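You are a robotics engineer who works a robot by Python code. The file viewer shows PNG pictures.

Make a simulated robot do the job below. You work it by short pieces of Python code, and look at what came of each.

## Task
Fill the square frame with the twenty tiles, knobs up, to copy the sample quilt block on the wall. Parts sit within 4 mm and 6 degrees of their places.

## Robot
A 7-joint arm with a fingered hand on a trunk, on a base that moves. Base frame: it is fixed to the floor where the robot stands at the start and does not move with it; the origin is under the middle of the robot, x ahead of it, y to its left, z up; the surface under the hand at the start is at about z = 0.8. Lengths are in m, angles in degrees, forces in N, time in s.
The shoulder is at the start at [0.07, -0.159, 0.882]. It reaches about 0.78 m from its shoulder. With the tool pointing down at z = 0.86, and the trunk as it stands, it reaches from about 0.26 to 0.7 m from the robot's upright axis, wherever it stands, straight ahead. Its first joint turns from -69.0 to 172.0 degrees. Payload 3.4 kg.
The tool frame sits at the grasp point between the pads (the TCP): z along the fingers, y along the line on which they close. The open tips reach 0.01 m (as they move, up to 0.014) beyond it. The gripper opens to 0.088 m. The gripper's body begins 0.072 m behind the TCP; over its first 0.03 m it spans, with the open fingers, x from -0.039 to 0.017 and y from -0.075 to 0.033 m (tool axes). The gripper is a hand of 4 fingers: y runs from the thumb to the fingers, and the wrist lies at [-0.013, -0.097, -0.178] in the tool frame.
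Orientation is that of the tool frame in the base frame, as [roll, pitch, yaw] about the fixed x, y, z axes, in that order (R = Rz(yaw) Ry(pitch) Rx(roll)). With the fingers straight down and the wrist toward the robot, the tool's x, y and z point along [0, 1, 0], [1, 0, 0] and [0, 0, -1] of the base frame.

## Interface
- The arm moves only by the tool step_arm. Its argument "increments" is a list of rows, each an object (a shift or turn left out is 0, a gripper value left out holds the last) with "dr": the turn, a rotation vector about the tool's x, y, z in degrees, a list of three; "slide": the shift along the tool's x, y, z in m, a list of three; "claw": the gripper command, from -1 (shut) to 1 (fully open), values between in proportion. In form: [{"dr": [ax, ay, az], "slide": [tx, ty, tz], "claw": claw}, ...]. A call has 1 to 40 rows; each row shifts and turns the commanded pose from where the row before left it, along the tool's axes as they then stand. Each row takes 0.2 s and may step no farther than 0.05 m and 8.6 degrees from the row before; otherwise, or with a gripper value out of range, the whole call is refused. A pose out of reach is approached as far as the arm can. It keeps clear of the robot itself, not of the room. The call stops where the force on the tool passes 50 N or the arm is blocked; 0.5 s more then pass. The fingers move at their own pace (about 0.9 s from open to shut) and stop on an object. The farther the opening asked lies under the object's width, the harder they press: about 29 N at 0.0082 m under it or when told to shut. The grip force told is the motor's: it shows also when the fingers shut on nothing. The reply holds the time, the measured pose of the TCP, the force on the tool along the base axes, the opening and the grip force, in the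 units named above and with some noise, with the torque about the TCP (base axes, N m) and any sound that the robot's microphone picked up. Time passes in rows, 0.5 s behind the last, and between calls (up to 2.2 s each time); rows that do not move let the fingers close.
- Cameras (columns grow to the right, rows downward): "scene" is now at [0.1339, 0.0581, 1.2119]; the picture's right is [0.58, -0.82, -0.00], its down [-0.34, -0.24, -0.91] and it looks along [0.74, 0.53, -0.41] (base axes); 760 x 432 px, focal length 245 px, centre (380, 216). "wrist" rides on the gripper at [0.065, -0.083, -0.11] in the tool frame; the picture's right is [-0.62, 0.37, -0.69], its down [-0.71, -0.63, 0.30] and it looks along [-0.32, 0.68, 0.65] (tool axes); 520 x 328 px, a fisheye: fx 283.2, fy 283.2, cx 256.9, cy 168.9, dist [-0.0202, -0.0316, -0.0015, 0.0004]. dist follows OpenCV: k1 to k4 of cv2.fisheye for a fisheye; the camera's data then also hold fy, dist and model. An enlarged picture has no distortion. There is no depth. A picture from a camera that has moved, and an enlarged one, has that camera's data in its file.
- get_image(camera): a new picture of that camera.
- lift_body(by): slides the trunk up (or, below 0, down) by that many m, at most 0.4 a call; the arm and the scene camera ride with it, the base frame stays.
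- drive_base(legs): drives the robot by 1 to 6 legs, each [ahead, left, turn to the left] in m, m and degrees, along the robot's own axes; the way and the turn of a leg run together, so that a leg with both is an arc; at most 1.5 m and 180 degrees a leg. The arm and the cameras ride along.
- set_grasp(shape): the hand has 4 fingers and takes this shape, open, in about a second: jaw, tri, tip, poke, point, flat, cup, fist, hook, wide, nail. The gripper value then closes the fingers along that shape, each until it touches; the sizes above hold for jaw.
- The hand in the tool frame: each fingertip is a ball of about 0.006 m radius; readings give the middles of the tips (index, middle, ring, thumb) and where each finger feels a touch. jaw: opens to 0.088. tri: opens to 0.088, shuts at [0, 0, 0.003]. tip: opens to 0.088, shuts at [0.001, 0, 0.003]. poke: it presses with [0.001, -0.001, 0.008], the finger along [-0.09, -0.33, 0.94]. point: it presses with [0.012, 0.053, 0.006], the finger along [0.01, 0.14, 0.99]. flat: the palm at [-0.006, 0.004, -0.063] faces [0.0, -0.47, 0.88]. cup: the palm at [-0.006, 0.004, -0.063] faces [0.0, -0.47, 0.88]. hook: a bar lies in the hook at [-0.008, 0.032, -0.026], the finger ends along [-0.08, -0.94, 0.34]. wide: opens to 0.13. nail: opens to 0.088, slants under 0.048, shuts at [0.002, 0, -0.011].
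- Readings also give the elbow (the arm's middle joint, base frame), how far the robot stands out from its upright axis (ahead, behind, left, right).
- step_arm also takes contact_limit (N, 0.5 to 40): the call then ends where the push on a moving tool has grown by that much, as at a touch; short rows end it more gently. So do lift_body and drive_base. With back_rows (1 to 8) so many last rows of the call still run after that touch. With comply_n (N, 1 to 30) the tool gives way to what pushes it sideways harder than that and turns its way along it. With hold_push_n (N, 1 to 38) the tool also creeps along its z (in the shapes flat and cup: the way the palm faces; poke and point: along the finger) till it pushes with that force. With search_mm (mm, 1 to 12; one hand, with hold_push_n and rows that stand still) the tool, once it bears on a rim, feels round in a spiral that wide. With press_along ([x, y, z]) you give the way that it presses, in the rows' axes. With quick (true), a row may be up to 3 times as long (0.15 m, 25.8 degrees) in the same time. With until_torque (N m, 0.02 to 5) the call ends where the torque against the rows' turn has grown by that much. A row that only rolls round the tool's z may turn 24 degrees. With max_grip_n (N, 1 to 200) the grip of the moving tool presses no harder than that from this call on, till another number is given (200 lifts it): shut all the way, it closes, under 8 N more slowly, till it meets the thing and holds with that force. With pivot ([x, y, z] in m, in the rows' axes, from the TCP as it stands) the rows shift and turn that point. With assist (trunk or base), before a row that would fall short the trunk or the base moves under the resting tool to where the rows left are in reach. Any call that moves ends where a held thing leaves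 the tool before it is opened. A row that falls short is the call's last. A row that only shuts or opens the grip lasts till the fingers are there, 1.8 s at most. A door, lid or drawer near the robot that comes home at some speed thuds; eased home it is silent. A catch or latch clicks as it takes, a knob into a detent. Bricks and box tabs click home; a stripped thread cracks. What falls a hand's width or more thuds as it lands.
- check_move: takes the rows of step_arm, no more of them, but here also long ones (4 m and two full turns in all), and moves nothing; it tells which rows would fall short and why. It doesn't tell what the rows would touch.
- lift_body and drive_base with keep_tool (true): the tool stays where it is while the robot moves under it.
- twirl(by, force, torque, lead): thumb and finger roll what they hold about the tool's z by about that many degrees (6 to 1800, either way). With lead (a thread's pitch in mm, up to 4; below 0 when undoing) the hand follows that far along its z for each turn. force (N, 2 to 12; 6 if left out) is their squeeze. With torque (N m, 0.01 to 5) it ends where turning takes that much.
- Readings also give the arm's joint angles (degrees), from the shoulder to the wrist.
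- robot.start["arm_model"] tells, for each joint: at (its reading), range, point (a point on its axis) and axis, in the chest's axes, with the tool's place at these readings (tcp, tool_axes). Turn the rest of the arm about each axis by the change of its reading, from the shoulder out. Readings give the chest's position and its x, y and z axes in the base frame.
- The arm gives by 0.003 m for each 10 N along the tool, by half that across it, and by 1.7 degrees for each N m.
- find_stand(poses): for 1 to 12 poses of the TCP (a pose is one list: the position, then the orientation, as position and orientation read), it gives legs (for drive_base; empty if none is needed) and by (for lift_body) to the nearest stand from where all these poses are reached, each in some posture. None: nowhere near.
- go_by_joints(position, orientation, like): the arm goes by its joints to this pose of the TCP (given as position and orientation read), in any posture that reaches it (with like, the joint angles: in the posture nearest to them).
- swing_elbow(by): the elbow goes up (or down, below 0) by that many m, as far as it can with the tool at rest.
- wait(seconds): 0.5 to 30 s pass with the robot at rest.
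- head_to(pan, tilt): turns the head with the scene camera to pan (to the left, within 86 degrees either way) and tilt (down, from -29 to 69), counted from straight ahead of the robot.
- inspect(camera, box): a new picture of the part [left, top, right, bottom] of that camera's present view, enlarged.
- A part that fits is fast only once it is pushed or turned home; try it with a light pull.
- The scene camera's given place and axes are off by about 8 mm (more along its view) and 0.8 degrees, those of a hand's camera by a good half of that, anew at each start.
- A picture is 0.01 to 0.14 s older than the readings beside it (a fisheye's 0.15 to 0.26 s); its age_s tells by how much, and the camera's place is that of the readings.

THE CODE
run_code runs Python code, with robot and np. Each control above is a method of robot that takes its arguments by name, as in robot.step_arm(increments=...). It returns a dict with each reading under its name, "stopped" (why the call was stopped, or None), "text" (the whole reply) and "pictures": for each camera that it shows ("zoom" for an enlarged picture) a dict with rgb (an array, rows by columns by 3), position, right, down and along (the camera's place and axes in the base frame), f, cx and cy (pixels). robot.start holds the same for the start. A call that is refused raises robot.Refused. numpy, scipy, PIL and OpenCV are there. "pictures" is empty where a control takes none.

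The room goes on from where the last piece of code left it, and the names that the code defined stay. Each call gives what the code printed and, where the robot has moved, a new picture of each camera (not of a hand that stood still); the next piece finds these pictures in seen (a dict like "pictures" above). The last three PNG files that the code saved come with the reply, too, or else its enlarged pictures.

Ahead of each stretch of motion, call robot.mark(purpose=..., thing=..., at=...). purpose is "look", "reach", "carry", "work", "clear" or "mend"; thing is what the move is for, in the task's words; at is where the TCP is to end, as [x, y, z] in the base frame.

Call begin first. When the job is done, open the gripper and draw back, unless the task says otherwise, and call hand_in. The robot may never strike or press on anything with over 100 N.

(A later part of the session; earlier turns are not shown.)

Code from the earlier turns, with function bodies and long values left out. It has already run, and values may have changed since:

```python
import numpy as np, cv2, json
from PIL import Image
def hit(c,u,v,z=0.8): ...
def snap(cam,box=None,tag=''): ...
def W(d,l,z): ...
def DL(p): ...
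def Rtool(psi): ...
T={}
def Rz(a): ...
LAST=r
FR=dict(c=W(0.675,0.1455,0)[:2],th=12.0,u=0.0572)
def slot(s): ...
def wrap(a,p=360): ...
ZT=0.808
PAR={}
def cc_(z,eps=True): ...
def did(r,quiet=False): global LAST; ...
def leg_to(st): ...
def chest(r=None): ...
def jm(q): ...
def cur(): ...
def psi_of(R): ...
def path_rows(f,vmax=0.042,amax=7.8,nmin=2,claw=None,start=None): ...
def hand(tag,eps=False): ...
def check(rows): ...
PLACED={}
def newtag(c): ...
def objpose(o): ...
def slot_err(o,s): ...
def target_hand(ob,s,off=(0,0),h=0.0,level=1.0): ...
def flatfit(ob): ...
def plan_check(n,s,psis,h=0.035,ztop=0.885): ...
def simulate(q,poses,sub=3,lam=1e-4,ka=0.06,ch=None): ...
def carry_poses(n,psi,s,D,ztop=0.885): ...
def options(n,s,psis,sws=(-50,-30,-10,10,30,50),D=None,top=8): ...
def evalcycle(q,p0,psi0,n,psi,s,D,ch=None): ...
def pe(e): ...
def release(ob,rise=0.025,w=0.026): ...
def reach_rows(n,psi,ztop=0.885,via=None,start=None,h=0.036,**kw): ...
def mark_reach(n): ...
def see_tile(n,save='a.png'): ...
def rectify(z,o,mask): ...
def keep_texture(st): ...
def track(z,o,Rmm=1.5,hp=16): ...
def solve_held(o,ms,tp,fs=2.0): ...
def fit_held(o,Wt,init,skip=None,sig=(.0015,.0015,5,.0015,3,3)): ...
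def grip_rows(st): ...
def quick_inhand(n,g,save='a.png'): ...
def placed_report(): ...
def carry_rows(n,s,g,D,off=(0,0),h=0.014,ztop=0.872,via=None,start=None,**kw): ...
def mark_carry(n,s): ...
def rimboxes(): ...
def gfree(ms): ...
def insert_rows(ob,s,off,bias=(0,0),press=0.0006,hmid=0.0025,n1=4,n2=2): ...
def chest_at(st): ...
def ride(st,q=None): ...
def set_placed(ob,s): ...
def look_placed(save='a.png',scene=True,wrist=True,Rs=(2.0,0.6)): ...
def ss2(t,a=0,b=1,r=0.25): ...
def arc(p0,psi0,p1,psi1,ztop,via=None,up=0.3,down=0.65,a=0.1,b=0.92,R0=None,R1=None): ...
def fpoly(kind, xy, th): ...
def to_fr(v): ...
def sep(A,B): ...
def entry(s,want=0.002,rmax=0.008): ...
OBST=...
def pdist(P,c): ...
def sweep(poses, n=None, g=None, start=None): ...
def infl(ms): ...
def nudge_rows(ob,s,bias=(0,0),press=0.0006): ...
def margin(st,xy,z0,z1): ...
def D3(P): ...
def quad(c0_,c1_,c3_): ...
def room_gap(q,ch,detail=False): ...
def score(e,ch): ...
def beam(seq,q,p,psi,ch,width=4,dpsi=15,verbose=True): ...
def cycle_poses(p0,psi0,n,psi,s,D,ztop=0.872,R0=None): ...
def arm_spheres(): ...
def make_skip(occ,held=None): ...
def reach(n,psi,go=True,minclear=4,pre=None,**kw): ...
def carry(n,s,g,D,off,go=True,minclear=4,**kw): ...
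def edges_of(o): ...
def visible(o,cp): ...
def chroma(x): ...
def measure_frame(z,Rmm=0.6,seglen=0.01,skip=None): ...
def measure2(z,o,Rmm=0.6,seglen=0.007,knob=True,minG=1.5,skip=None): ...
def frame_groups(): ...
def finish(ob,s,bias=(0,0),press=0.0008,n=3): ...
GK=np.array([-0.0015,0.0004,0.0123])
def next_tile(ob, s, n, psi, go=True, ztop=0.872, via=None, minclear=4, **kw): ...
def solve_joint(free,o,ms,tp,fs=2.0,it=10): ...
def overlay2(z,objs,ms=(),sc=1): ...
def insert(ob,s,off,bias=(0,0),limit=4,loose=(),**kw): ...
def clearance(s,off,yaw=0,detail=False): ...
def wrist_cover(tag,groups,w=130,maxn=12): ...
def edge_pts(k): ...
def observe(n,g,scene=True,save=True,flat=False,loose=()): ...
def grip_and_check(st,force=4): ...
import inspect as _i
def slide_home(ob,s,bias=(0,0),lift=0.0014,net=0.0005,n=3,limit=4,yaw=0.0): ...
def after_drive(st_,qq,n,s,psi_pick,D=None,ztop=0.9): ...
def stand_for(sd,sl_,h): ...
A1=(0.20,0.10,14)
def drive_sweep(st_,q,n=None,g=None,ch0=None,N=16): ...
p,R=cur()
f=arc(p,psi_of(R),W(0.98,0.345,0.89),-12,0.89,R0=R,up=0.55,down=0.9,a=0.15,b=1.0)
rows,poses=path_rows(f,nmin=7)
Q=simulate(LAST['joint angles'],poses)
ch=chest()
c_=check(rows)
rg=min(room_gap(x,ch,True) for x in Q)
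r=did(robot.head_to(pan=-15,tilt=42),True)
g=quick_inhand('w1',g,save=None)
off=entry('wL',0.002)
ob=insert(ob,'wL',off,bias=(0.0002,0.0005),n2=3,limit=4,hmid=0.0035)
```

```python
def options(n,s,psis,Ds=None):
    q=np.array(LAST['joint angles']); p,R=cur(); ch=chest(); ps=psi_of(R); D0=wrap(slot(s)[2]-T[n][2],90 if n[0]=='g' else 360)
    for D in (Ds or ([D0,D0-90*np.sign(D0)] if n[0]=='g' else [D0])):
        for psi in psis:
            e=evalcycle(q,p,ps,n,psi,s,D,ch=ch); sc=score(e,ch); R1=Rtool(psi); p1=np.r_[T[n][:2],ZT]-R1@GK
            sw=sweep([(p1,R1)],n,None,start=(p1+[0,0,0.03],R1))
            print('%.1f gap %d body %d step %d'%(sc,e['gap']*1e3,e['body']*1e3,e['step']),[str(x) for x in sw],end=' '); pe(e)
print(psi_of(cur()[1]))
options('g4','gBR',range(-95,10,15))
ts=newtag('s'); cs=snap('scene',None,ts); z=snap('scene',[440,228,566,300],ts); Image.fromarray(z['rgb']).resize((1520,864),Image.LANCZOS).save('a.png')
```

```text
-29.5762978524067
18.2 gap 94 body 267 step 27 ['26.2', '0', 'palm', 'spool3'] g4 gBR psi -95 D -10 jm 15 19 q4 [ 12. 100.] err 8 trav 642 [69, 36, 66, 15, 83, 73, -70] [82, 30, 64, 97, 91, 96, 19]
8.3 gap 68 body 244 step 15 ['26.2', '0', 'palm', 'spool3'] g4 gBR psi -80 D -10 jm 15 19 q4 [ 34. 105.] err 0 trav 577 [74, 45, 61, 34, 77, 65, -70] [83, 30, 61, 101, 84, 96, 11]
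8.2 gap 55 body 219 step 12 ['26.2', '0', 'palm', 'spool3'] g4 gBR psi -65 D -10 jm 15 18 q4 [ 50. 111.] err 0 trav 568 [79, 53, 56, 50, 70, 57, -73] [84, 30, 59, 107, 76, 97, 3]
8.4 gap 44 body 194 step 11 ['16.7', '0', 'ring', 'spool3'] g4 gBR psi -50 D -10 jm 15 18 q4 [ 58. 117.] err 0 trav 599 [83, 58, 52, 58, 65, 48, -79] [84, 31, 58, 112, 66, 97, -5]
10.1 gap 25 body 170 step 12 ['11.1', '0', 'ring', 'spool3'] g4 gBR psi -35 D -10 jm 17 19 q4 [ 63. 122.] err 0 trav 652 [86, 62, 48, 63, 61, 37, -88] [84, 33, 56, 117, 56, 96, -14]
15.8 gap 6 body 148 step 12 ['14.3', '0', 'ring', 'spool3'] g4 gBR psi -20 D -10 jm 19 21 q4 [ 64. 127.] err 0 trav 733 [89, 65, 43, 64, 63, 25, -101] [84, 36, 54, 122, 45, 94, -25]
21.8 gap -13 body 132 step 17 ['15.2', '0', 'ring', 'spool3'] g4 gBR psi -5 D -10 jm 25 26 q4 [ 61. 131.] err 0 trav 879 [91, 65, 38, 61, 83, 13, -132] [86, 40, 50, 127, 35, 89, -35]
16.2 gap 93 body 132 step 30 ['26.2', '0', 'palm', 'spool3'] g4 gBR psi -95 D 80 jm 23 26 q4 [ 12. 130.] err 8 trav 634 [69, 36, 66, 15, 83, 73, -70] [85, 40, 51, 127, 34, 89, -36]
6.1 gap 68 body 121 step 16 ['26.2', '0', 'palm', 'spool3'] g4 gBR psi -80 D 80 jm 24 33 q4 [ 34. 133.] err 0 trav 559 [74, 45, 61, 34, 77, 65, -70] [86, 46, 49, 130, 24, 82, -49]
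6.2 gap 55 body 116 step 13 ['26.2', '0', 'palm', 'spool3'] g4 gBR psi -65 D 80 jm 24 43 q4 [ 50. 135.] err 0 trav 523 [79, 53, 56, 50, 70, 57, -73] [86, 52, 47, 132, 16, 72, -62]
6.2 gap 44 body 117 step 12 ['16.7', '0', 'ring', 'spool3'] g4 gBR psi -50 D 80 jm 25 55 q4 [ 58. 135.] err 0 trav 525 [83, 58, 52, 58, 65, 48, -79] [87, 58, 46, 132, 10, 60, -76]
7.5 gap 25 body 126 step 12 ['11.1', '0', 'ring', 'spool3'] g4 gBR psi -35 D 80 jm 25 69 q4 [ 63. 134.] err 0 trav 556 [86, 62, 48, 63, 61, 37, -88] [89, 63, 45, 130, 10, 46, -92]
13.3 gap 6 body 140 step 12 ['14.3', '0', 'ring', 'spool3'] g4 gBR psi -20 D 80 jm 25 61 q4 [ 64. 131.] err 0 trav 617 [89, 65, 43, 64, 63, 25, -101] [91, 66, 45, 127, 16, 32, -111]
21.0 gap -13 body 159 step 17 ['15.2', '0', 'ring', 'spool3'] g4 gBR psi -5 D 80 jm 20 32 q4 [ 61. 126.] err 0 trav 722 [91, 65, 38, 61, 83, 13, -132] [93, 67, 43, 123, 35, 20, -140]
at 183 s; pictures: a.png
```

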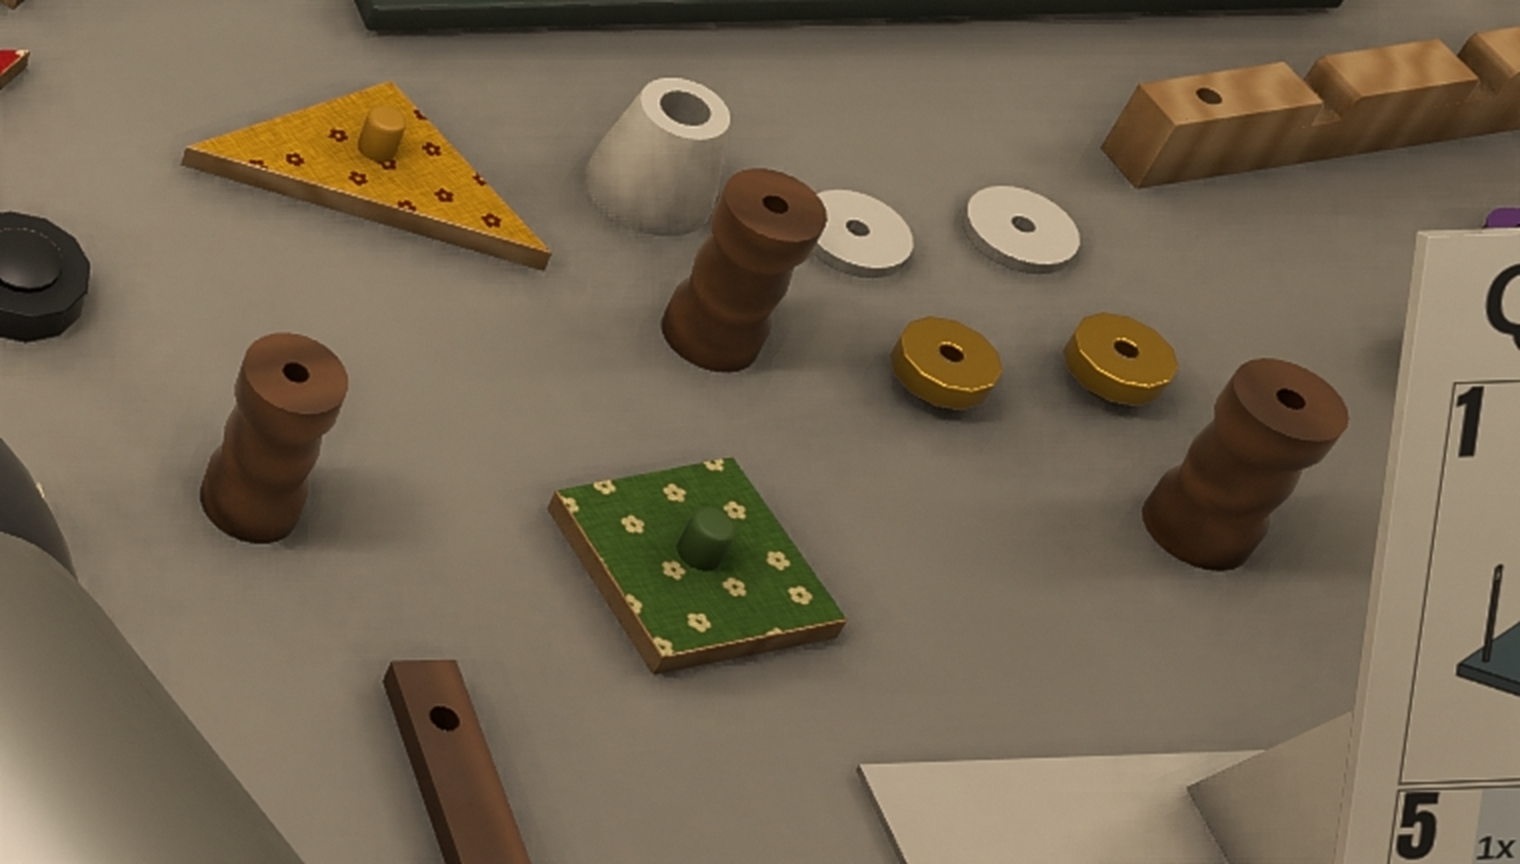

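```python
c=cc_(z); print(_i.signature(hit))
try:
    b4_=hit(c,np.array([1207/2,517/2]),0.8005); t4=hit(c,np.array([1290/2,398/2]),0.868); print(b4_,t4,DL(np.ravel(b4_)))
    OBST.append(('spool4',np.ravel(t4)[:2],0.021,0.87))
except Exception as e: print('ERR',e)
st=next_tile(ob,'wL','g4',-65,ztop=0.885,down=0.72,b=0.88)
if st:
    ph,Rh=hand(st['tw']); pk,Rk=objpose(st['o']); R1=Rtool(psi_of(Rh)); p1=pk-R1@GK
    print('grip gap',sweep([(p1,R1)],'g4',None,start=(ph,Rh)),'knob z',pk[2],'hand',ph,cur()[0], room_gap(np.array(LAST['joint angles']),chest(),True))
```

```text
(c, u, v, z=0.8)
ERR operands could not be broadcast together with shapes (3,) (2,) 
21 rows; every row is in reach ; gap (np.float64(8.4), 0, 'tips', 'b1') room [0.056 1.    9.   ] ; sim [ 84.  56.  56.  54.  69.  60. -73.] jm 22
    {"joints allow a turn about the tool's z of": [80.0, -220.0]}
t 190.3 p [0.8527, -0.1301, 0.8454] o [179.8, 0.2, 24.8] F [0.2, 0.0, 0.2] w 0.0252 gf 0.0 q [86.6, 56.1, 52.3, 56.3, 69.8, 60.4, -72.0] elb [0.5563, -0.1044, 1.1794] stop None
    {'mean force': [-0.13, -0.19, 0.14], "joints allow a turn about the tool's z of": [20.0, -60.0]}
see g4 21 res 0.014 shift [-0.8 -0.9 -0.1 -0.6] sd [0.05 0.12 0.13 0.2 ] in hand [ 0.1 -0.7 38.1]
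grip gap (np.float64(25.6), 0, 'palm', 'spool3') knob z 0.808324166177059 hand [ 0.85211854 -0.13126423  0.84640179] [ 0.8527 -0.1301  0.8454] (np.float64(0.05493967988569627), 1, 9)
at 190 s; pictures: scene, wrist, a.png
```

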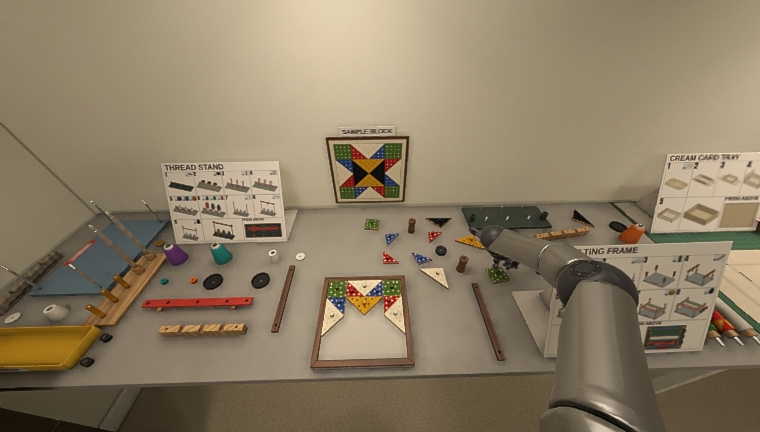

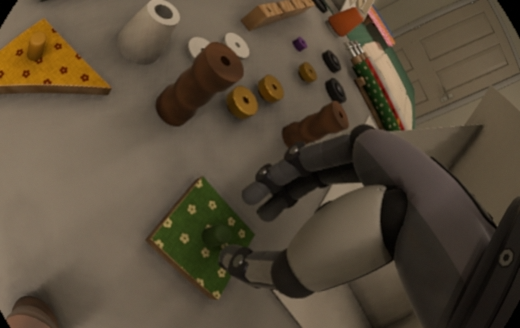

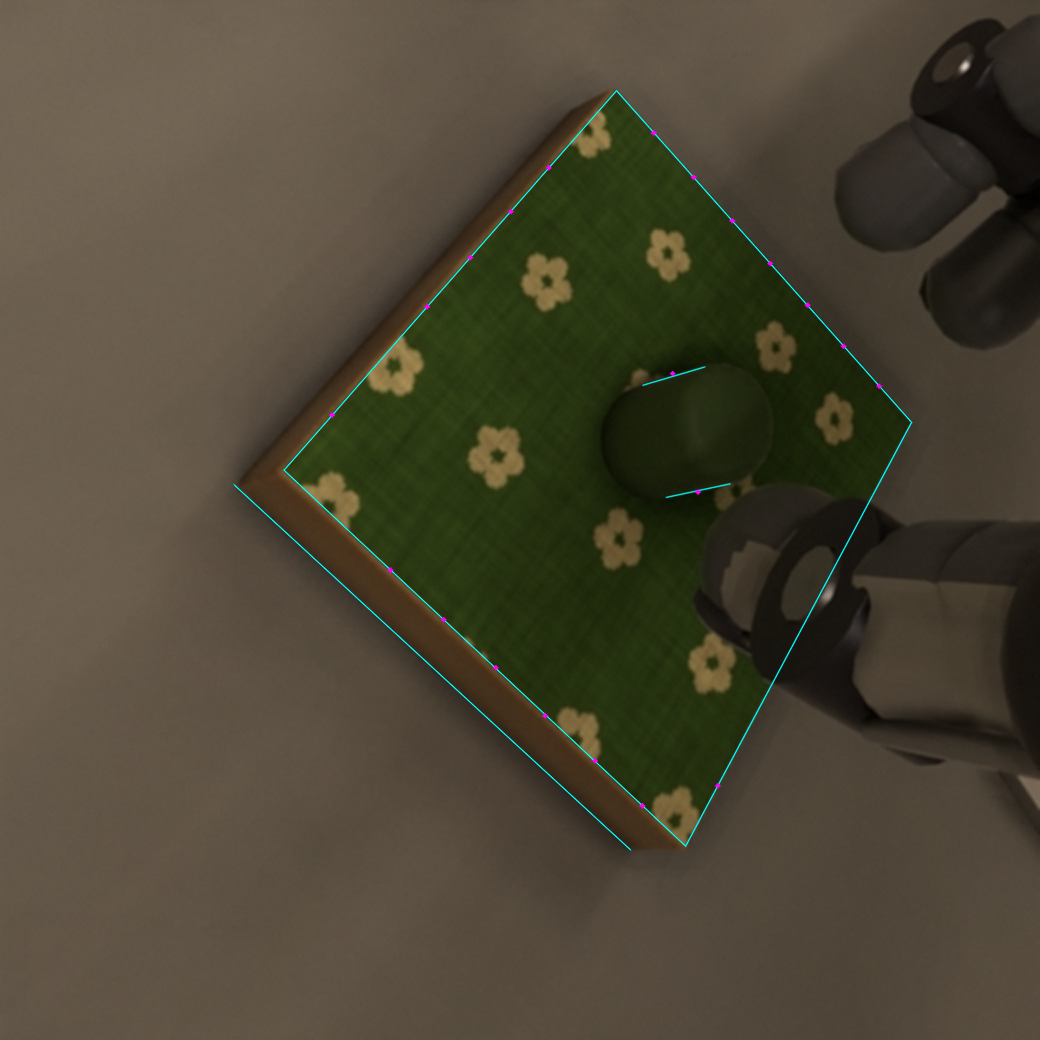

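```python
t4=hit(c,1290/2,398/2,0.868); b4_=hit(c,1207/2,517/2,0.8005); print(t4,b4_,DL(np.ravel(b4_)))
OBST.append(('spool4',np.ravel(t4)[:2],0.021,0.87))
look_placed(save='b.png',scene=True,wrist=False)
g=grip_and_check(st)
off=entry('gBR',0.002)
carry('g4','gBR',g,80,off,go=False,ztop=0.885,up=0.25,down=0.72)
```

```text
[ 0.88478341 -0.26903832  0.868     ] [ 0.89640201 -0.2788093   0.8005    ] [ 0.81884576 -0.45908911]
rR[0.8, -2.0, 0.4] bL[-0.5, -0.3, -0.2] wR[0.2, 0.2, 0.3] gTR[-0.3, -0.4, 0.1] gTL[-0.0, 0.3, 0.2] wT[0.6, -0.5, 0.0] bT[-0.6, 0.3, -0.5] rT[0.9, -1.4, 0.4] yT[-0.3, -0.9, -0.2] wL[-0.8, 0.2, -0.3]
   pts 0 111 {'rR': 16, 'bL': 15, 'wR': 43, 'gTR': 17, 'gTL': 18, 'wT': 37, 'bT': 17, 'rT': 24, 'yT': 37, 'wL': 45}
t 193.0 p [0.8532, -0.1299, 0.8205] o [179.8, 0.2, 24.8] F [0.3, -0.3, 0.2] w 0.006 gf 3.0 q [81.5, 52.6, 52.5, 50.5, 72.0, 57.0, -72.1] elb [0.5594, -0.0908, 1.162] stop None
    {'mean force': [-0.1, -0.08, 0.03], 'touch': [[0.0038, 0.0047, 0.0033], [-0.0047, 0.004, 0.0038], None, [0.0006, -0.0066, 0.002]], "joints allow a turn about the tool's z of": [20.0, -60.0]}
in hand [-1.4 -0.3 11.7] turn vs expected [0.2 0.9 2.9] pts 14 84 res 0.24 sd [0.01 0.03 0.03 0.04 0.06 0.04]
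entry gBR [1.5 2.5] {'wall': 2.4, 'wR': 2.2} home {'wall': 0.9, 'wR': 2.0}
18 rows; every row is in reach ; gap (np.float64(24.2), 13, 'tile', 'w4') room [0.056 1.    9.   ] ; sim [ 91.  52.  45. 134.  18.  71. -63.] jm 43
NOT MOVED
at 193 s; pictures: scene, wrist, b.png
```

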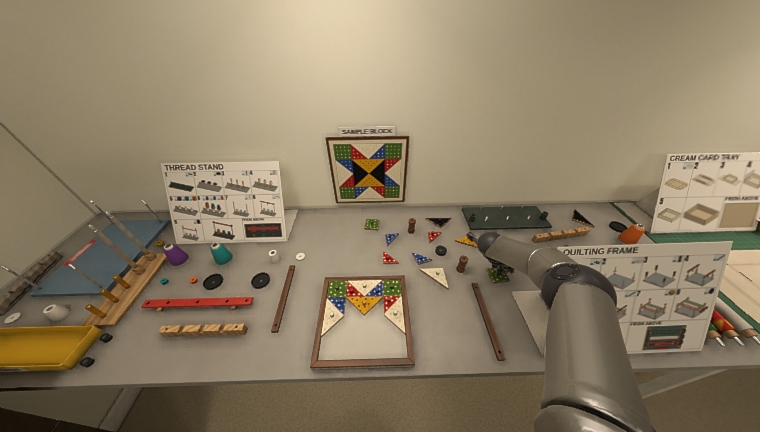

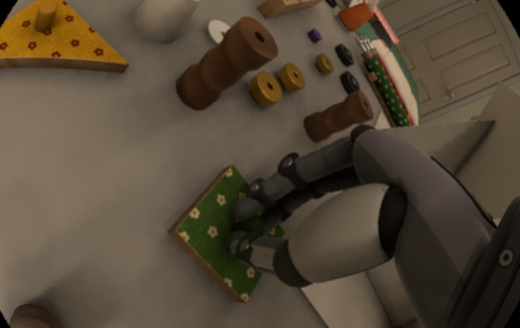

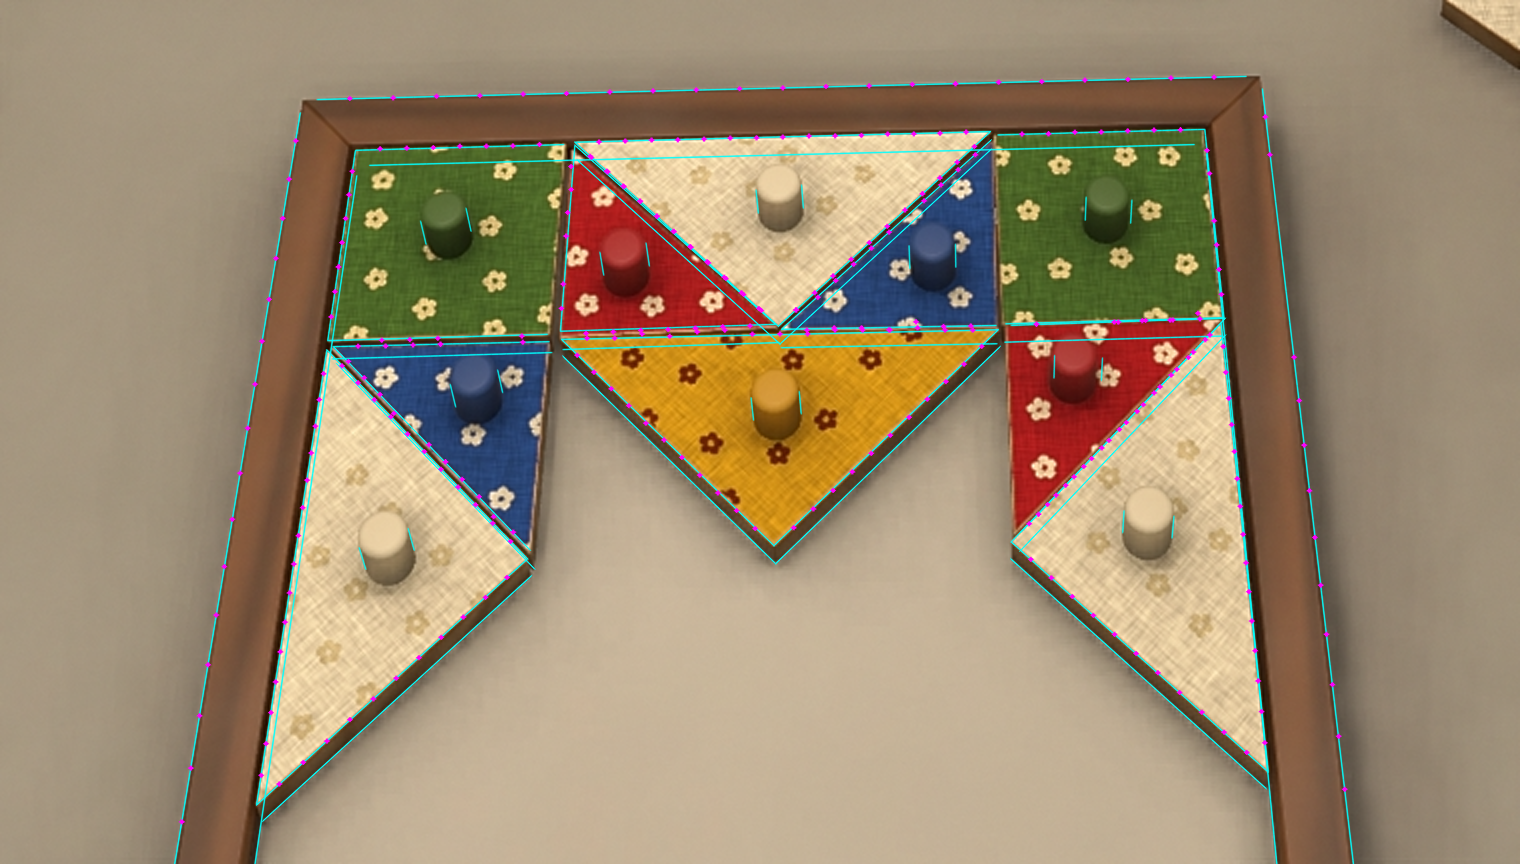

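```python
def set_err(n,e):
    sl=slot(PLACED[n]); v=PAR['o:'+n+'@1'].copy(); v[:2]=sl[:2]+Rz(FR['th'])[:2,:2]@(np.array(e[:2])*1e-3); v[2]=v[2]-wrap(v[2]-sl[2],90 if n[0]=='g' else 360)+e[2]; PAR['o:'+n+'@1'][:]=v
set_err('r4',(0.8,-0.6,0.4)); placed_report()
off=np.array([0.0012,0.0022])
ob=carry('g4','gBR',g,80,off,ztop=0.885,up=0.25,down=0.72)
```

```text
rR[0.8, -0.6, 0.4] bL[-0.5, -0.3, -0.2] wR[0.2, 0.2, 0.3] gTR[-0.3, -0.4, 0.1] gTL[-0.0, 0.3, 0.2] wT[0.6, -0.5, 0.0] bT[-0.6, 0.3, -0.5] rT[0.9, -1.4, 0.4] yT[-0.3, -0.9, -0.2] wL[-0.8, 0.2, -0.3]
18 rows; every row is in reach ; gap (np.float64(24.4), 13, 'tile', 'w4') room [0.056 1.    9.   ] ; sim [ 91.  52.  45. 134.  17.  71. -63.] jm 43
t 197.3 p [0.5663, 0.1823, 0.8498] o [179.8, -0.3, 107.5] F [-0.1, 0.7, -0.3] w 0.0053 gf 3.3 q [89.9, 53.4, 46.7, 134.6, 17.1, 71.7, -65.2] elb [0.5631, -0.0913, 1.1854] stop None
    {'mean force': [-0.37, 0.39, 0.01], 'touch': [[0.004, 0.004, 0.0026], [-0.0056, 0.0037, 0.004], None, [0.0, -0.0058, 0.0017]], "joints allow a turn about the tool's z of": [290.0, -260.0]}
obs g4@w104 frame 99 73 laid 448 unseen [] e [-1.5  0.1  0.2] | tile 14 83 0 res 0.45 shift [-0.2  0.1 -0.1  0.  -0.  -0. ] sd [0.13 0.1  0.05 0.13 0.06 0.06]
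   in hand [-1.3 -0.6 12. ] turned [ 1.8 -0.7  1.9]
slot error [ 0.22  3.85 -1.79 16.39 -0.08  1.84]
rR[0.8, -0.7, 0.2] bL[-0.4, -0.1, -0.3] wR[0.1, 0.5, 0.2] gTR[-0.1, 0.0, 0.1] gTL[0.0, 0.1, 0.2] wT[0.4, -0.7, 0.2] bT[-0.6, 0.3, -0.8] rT[0.6, -1.3, 1.0] yT[-0.8, -1.0, -0.3] wL[-0.8, 0.2, -0.3]
at 197 s; pictures: scene, wrist, a.png
```

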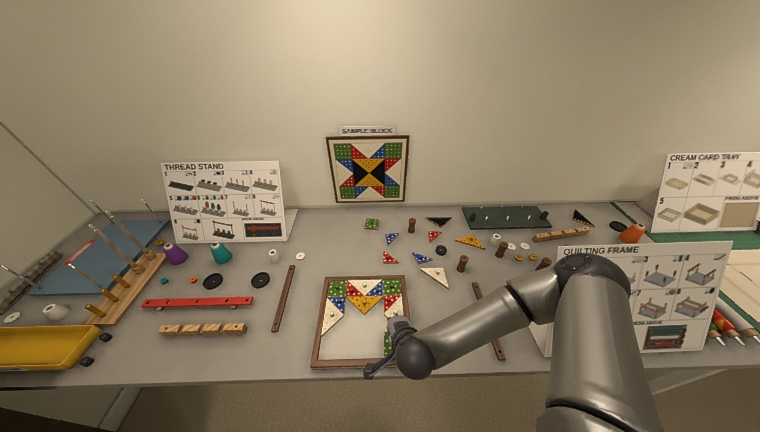

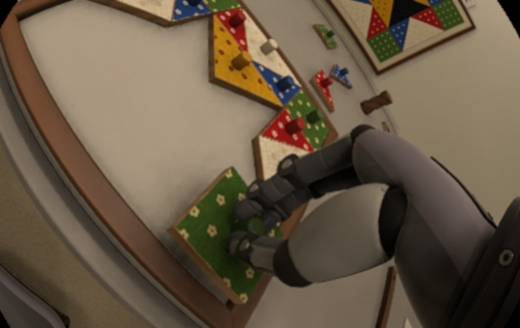

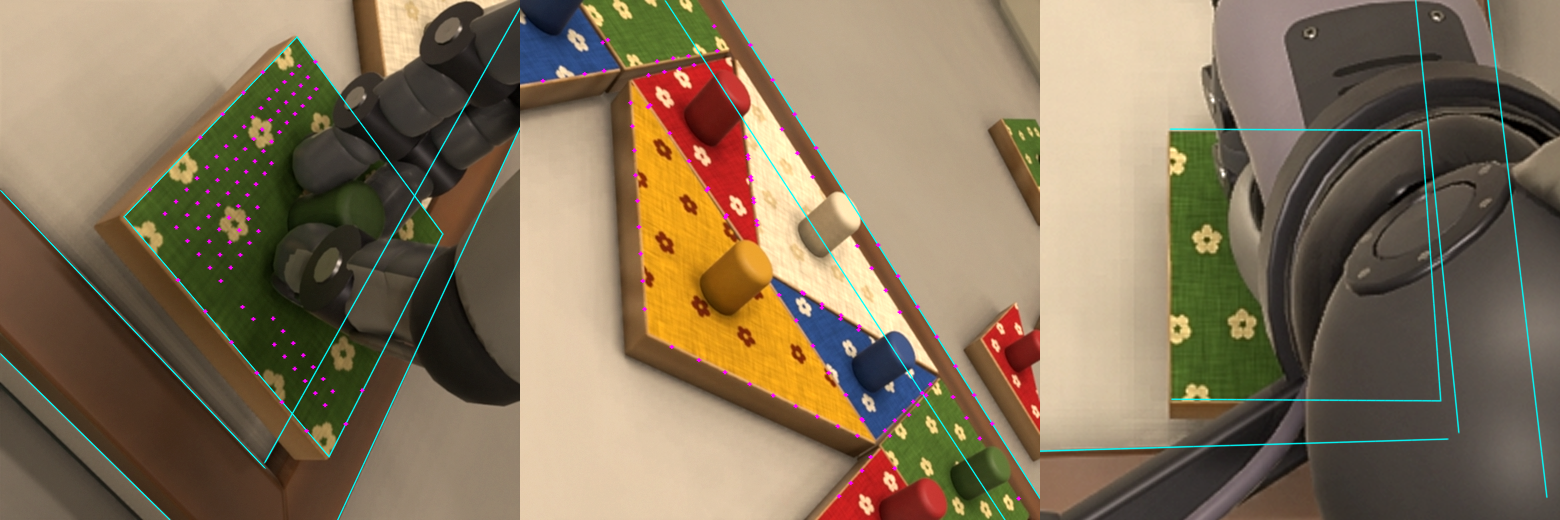

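```python
off=np.array([0.0014,0.0026])
ob=insert(ob,'gBR',off,bias=(-0.0005,-0.0007),n2=3,limit=4,hmid=0.0035)
```

```text
entry {'wall': 1.8, 'wR': 1.8} home {'wall': 0.2, 'wR': 2.4}
t 199.5 p [0.5667, 0.1772, 0.8335] o [178.2, 0.4, 109.1] F [0.4, 1.4, 0.8] w 0.0053 gf 2.9 q [87.6, 53.0, 44.5, 133.0, 11.4, 70.9, -63.9] elb [0.5631, -0.0907, 1.1758] stop None
    {'mean force': [-0.18, 1.19, 0.47], 'touch': [[0.0036, 0.0046, 0.0037], [-0.0049, 0.0037, 0.0038], None, [-0.0009, -0.0061, 0.0023]], "joints allow a turn about the tool's z of": [300.0, -260.0]}
obs g4@w106 frame 96 77 laid 420 unseen [] e [-0.5  1.  -0.3] | tile 14 82 0 res 0.44 shift [ 0.1 -0.1  0.  -0.1  0.1 -0. ] sd [0.15 0.11 0.05 0.14 0.06 0.06]
   in hand [-0.9 -0.5 11.9] turned [-0.2  0.3 -0.1]
slot error (free fit) [-0.13 -1.08 -0.    0.39  0.12  0.09]
rR[0.8, -0.8, 0.1] bL[-0.4, -0.0, -0.3] wR[-0.0, 0.5, 0.2] gTR[-0.1, 0.0, 0.1] gTL[-0.1, 0.2, 0.1] wT[0.4, -0.7, 0.1] bT[-0.6, 0.2, -0.8] rT[0.4, -1.3, 1.1] yT[-1.0, -1.0, -0.2] wL[-0.8, 0.2, -0.4]
at 200 s; pictures: scene, wrist, a.png
```

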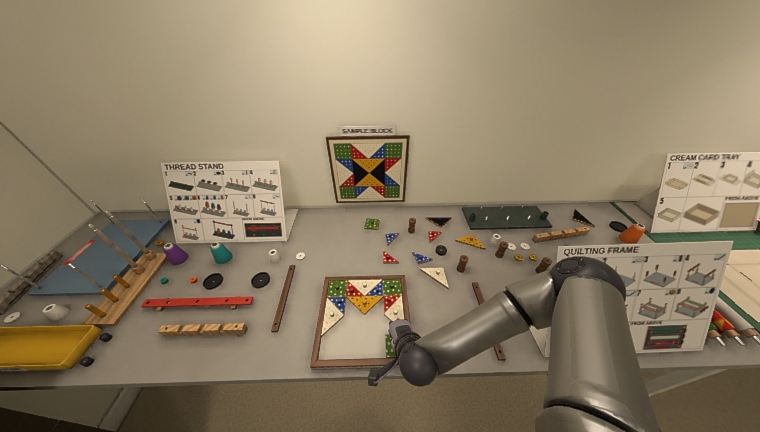

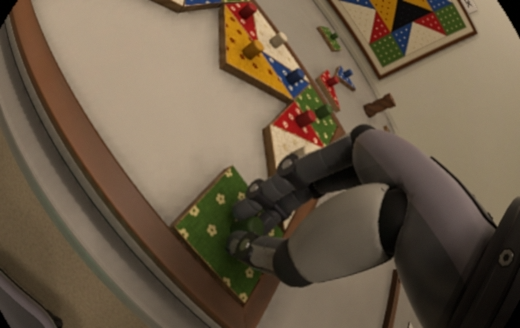

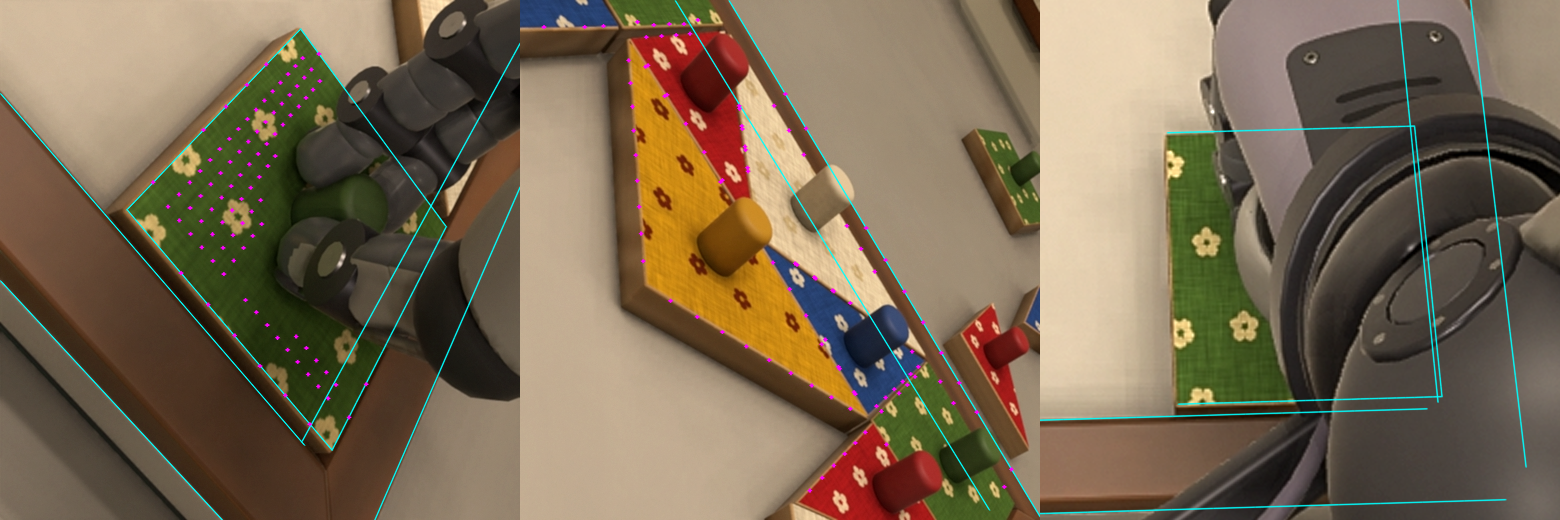

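```python
options('b4','bR',range(-45,40,12))
options('w3','wB',range(-65,20,15))
```

```text
7.8 gap 163 body 116 step 16 ['14.8', '0', 'fingers', 'disc'] b4 bR psi -45 D -18 jm 17 20 q4 [ 37. 135.] err 0 trav 495 [77, 24, 63, 37, 67, 63, -77] [85, 28, 60, 101, 69, 95, -12]
6.8 gap 163 body 116 step 14 ['13.2', '0', 'fingers', 'disc'] b4 bR psi -33 D -18 jm 19 21 q4 [ 48. 135.] err 0 trav 468 [80, 29, 59, 48, 64, 56, -80] [86, 30, 58, 106, 62, 94, -19]
5.9 gap 163 body 116 step 13 ['15.3', '0', 'fingers', 'disc'] b4 bR psi -21 D -18 jm 23 24 q4 [ 55. 135.] err 0 trav 472 [82, 34, 56, 55, 62, 48, -86] [87, 32, 56, 111, 55, 91, -26]
5.7 gap 163 body 116 step 12 ['21.7', '0', 'fingers', 'disc'] b4 bR psi -9 D -18 jm 27 28 q4 [ 58. 135.] err 0 trav 493 [84, 36, 53, 58, 62, 39, -94] [88, 34, 53, 115, 47, 87, -33]
6.1 gap 163 body 116 step 12 ['30.3', '0', 'fingers', 'disc'] b4 bR psi 3 D -18 jm 32 33 q4 [ 59. 135.] err 0 trav 535 [86, 38, 48, 59, 65, 29, -105] [90, 37, 50, 118, 40, 82, -41]
7.0 gap 157 body 116 step 12 ['31.8', '0', 'fingers', 'w3'] b4 bR psi 15 D -18 jm 38 39 q4 [ 58. 135.] err 0 trav 627 [88, 38, 43, 58, 79, 19, -125] [92, 40, 47, 121, 32, 76, -49]
14.8 gap 145 body 116 step 25 ['30.3', '0', 'fingers', 'w3'] b4 bR psi 27 D -18 jm 6 6 q4 [ 55. 135.] err 0 trav 835 [85, 40, 48, 55, 106, 16, -166] [93, 44, 45, 123, 26, 68, -58]
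15.6 gap 163 body 116 step 28 ['32.3', '0', 'ring', 'w3'] b4 bR psi 39 D -18 jm 41 41 q4 [ 48. 135.] err 7 trav 978 [92, 18, -8, 48, 71, -27, -90] [92, 50, 45, 124, 20, 60, -69]
6.3 gap 163 body 116 step 13 ['16.0', '0', 'ring', 'spool2'] w3 wB psi -65 D 44 jm 19 21 q4 [ 60. 135.] err 0 trav 412 [80, 37, 62, 60, 66, 76, -53] [84, 21, 57, 114, 49, 94, -29]
4.6 gap 163 body 116 step 11 ['13.9', '0', 'ring', 'spool2'] w3 wB psi -50 D 44 jm 25 26 q4 [ 69. 135.] err 0 trav 374 [83, 42, 58, 69, 60, 68, -59] [85, 25, 55, 119, 39, 89, -39]
4.3 gap 157 body 116 step 10 ['6.2', '0', 'ring', 'spool2'] w3 wB psi -35 D 44 jm 33 34 q4 [ 76. 135.] err 0 trav 352 [86, 46, 54, 76, 54, 60, -66] [86, 29, 52, 123, 30, 81, -50]
4.4 gap 147 body 116 step 9 ['4.6', '0', 'ring', 'spool2'] w3 wB psi -20 D 44 jm 42 43 q4 [ 80. 135.] err 0 trav 357 [89, 50, 50, 80, 48, 50, -74] [87, 35, 50, 125, 23, 72, -62]
4.6 gap 138 body 116 step 8 ['15.2', '0', 'ring', 'spool2'] w3 wB psi -5 D 44 jm 46 55 q4 [ 82. 135.] err 0 trav 378 [91, 53, 47, 82, 45, 39, -84] [88, 40, 49, 126, 17, 60, -75]
5.1 gap 125 body 116 step 8 ['24.4', '0', 'ring', 'spool2'] w3 wB psi 10 D 44 jm 46 67 q4 [ 81. 135.] err 0 trav 430 [93, 55, 43, 81, 46, 26, -97] [89, 44, 48, 125, 16, 47, -90]
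at 200 s; pictures: none, as the robot has not moved
```

```python
def go_next(ob,s,n,psi,**kw):
    st=next_tile(ob,s,n,psi,**kw)
    if st:
        ph,Rh=hand(st['tw']); pk,Rk=objpose(st['o']); R1=Rtool(psi_of(Rh)); p1=pk-R1@GK
        print('grip gap',sweep([(p1,R1)],n,None,start=(ph,Rh)),'knob z',round(pk[2],4),'hand',ph.round(4),cur()[0],'room',np.round(room_gap(np.array(LAST['joint angles']),chest(),True),3))
    return st
st=go_next(ob,'gBR','b4',-3,ztop=0.872,down=0.7,b=0.88)
```

```text
12 rows; every row is in reach ; gap (np.float64(23.6), 2, 'tips', 'w4') room [ 0.161  1.    13.   ] ; sim [  89.   40.   51.   63.   63.   37. -100.] jm 44
    {"joints allow a turn about the tool's z of": [290.0, -260.0]}
t 204.9 p [0.8724, 0.132, 0.8458] o [179.9, -0.4, 87.1] F [0.4, 0.8, -0.4] w 0.0255 gf 0.0 q [89.0, 39.4, 49.8, 64.1, 61.9, 36.0, -97.7] elb [0.5813, -0.0237, 1.1891] stop None
    {'mean force': [-0.14, -0.02, 0.08], "joints allow a turn about the tool's z of": [50.0, -20.0]}
see b4 14 res 0.013 shift [-0.7 -0.2  0.2  0.1] sd [0.19 0.15 0.16 0.32] in hand [-4.1  0.6 36.2]
grip gap (np.float64(25.6), 0, 'fingers', 'disc') knob z 0.809 hand [0.8726 0.1311 0.8452] [0.8724 0.132  0.8458] room [ 0.17  1.   11.  ]
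at 205 s; pictures: scene, wrist, a.png
```

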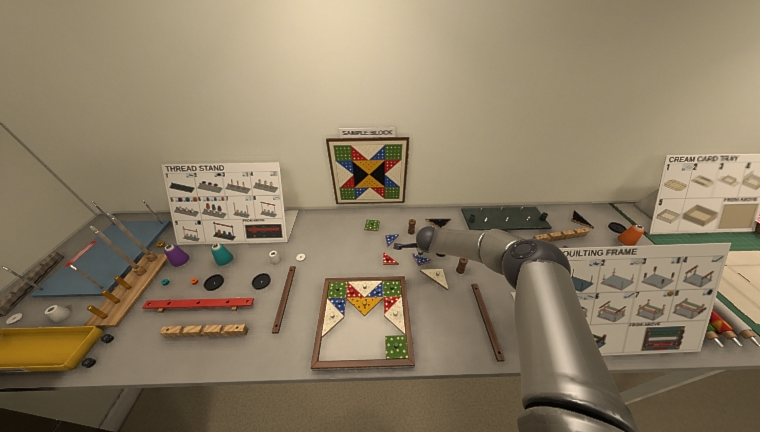

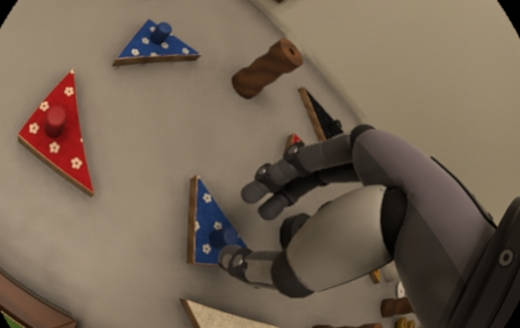

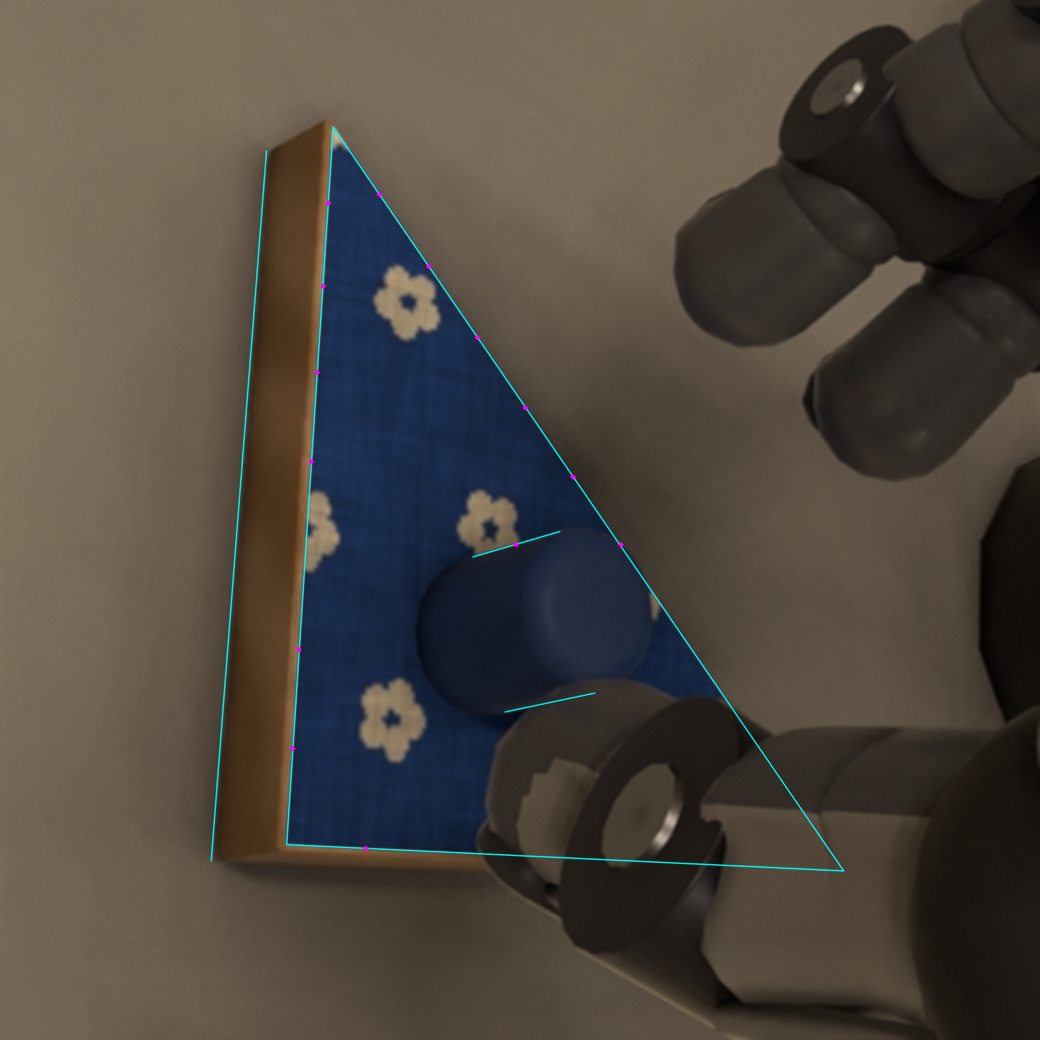

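```python
def grip_ok():
    t=LAST.get('touch') or []; n=sum(x is not None for x in t); ok=n>=3 and LAST['gripper_force']>2
    if not ok: print('GRIP NOT OK',t,LAST['gripper_force'])
    return ok
look_placed(save=None,scene=True,wrist=False)
g=grip_and_check(st)
off=entry('bR',0.002)
if grip_ok(): ob=carry('b4','bR',g,-18,off,ztop=0.874,up=0.25,down=0.7,b=0.85)
```

```text
rR[0.8, -2.0, 0.4] bL[-0.5, -0.2, -0.0] wR[0.2, 0.2, 0.3] gTR[-0.1, -0.4, 0.2] gTL[-0.1, 0.3, 0.2] wT[0.6, -0.5, 0.1] bT[-0.7, 0.3, -0.5] rT[0.8, -1.4, 0.6] yT[-0.4, -0.9, -0.2] wL[-0.8, 0.3, -0.3] gBR[-0.4, -1.0, 0.1]
   pts 0 106 {'rR': 16, 'bL': 15, 'wR': 50, 'gTR': 18, 'gTL': 18, 'wT': 37, 'bT': 17, 'rT': 24, 'yT': 37, 'wL': 52, 'gBR': 28}
t 207.8 p [0.8717, 0.1278, 0.8203] o [179.8, 0.1, 87.2] F [0.2, -0.4, 0.1] w 0.0033 gf 3.8 q [85.4, 37.2, 49.3, 59.8, 61.4, 33.6, -96.6] elb [0.5798, -0.0149, 1.1745] stop None
    {'mean force': [0.06, 0.01, 0.31], 'touch': [[0.0033, 0.0034, 0.004], [-0.005, 0.0061, 0.0036], None, [-0.0011, -0.0037, 0.0026]], "joints allow a turn about the tool's z of": [50.0, -20.0]}
in hand [-2.1  1.5 11.8] turn vs expected [ 1.8  0.7 -1.4] pts 9 6 res 0.14 sd [0.53 0.32 0.46 0.68 0.55 0.55]
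entry bR [1. 3.] {'wR': 2.3, 'gBR': 2.3} home {'wall': 1.6, 'rR': 3.8, 'wR': 0.9, 'gBR': 1.3}
12 rows; every row is in reach ; gap (np.float64(11.5), 9, 'tile', 'w4') room [ 0.169  1.    11.   ] ; sim [ 90.  34.  52. 117.  46.  86. -35.] jm 28
t 210.9 p [0.6105, 0.2076, 0.8508] o [-179.7, 0.3, 67.4] F [-0.1, 0.3, -0.1] w 0.0027 gf 4.0 q [92.3, 34.2, 51.9, 117.5, 48.3, 85.6, -35.9] elb [0.5885, -0.0005, 1.1954] stop None
    {'mean force': [0.24, 0.6, 0.1], 'touch': [[0.0038, 0.0033, 0.0036], [-0.0048, 0.0063, 0.0034], None, [-0.0012, -0.0043, 0.0031]], "joints allow a turn about the tool's z of": [250.0, -280.0]}
obs b4@w111 frame 57 93 laid 561 unseen [] e [1.6 0.1 0.4] | tile 9 6 0 res 0.54 shift [ 0.4  0.   0.  -0.3 -0.   0.1] sd [0.27 0.36 0.51 0.53 0.55 0.67]
   in hand [-1.8  0.8 12.2] turned [-0.8  0.4  1.3]
slot error [ 2.95  5.15 -1.57 16.37  1.17  0.93]
rR[0.9, -0.7, 0.3] bL[-0.4, -0.2, -0.2] wR[0.5, 0.3, 0.4] gTR[-0.1, 0.3, 0.3] gTL[0.1, 0.0, 0.2] wT[0.5, -0.5, 0.0] bT[-0.6, 0.2, -0.8] rT[0.3, -1.2, 1.4] yT[-0.4, -0.8, -0.2] wL[-0.6, 0.0, -0.3] gBR[0.0, -0.9, 0.0]
at 211 s; pictures: scene, wrist, a.png
```

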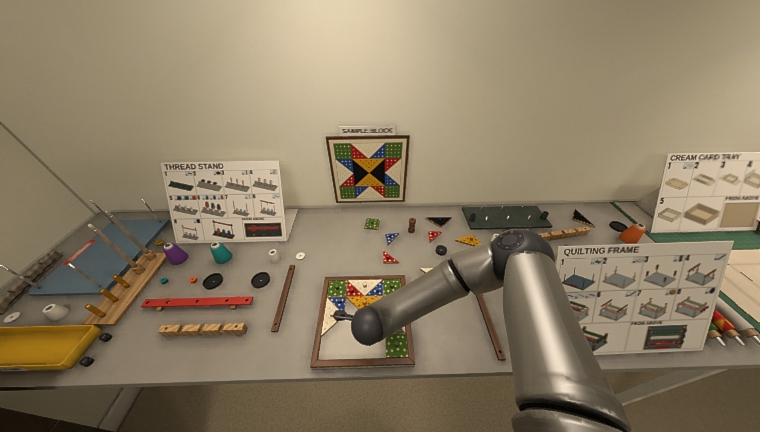

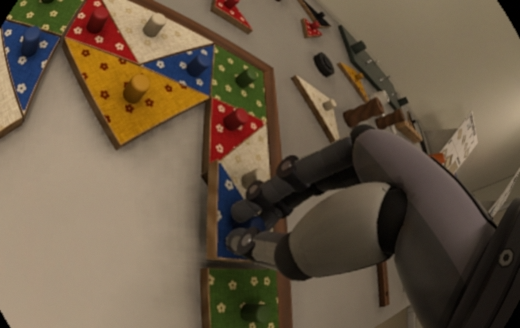

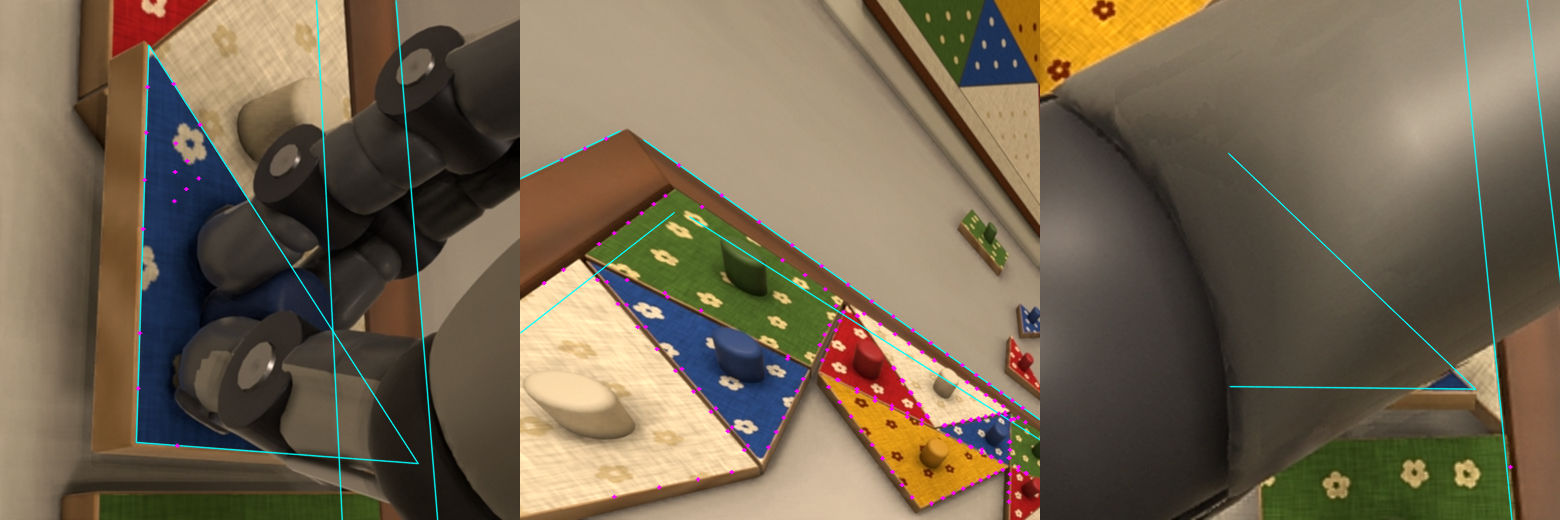

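```python
off=np.array([0.0014,0.0036])
ob=insert(ob,'bR',off,bias=(-0.0003,-0.0008),n2=3,limit=4,hmid=0.004)
```

```text
entry {'wR': 2.1, 'gBR': 2.1} home {'wall': 0.8, 'rR': 2.6, 'wR': 0.6, 'gBR': 0.7}
t 213.5 p [0.6065, 0.2001, 0.834] o [178.9, 1.0, 69.0] F [-0.8, 1.6, 0.1] w 0.0028 gf 4.3 q [90.6, 33.1, 49.5, 116.8, 45.1, 85.3, -34.9] elb [0.5853, 0.0045, 1.1876] stop None
    {'mean force': [-0.05, 0.91, 1.69], 'touch': [[0.0043, 0.0042, 0.0023], [-0.0049, 0.006, 0.0023], None, [-0.0008, -0.0042, 0.0029]], "joints allow a turn about the tool's z of": [250.0, -280.0]}
obs b4@w113 frame 39 84 laid 449 unseen [] e [1.3 1.8 0.7] | tile 10 6 0 res 0.42 shift [-0.1  0.1 -0.1  0.   0.   0. ] sd [0.28 0.33 0.51 0.49 0.52 0.64]
   in hand [-1.7  1.2 12.3] turned [-0.1  0.2 -1.6]
slot error (free fit) [-0.26 -1.07  1.65 -0.15  0.06 -0.27]
rR[0.9, -0.6, 0.2] bL[-0.5, -0.2, -0.1] wR[0.6, 0.3, 0.4] gTR[-0.0, 0.3, 0.2] gTL[0.2, 0.0, 0.3] wT[0.5, -0.5, 0.1] bT[-0.6, 0.2, -0.9] rT[0.3, -1.4, 1.3] yT[-0.5, -0.8, -0.2] wL[-0.6, 0.1, -0.3] gBR[-0.0, -0.9, 0.3]
at 214 s; pictures: scene, wrist, a.png
```

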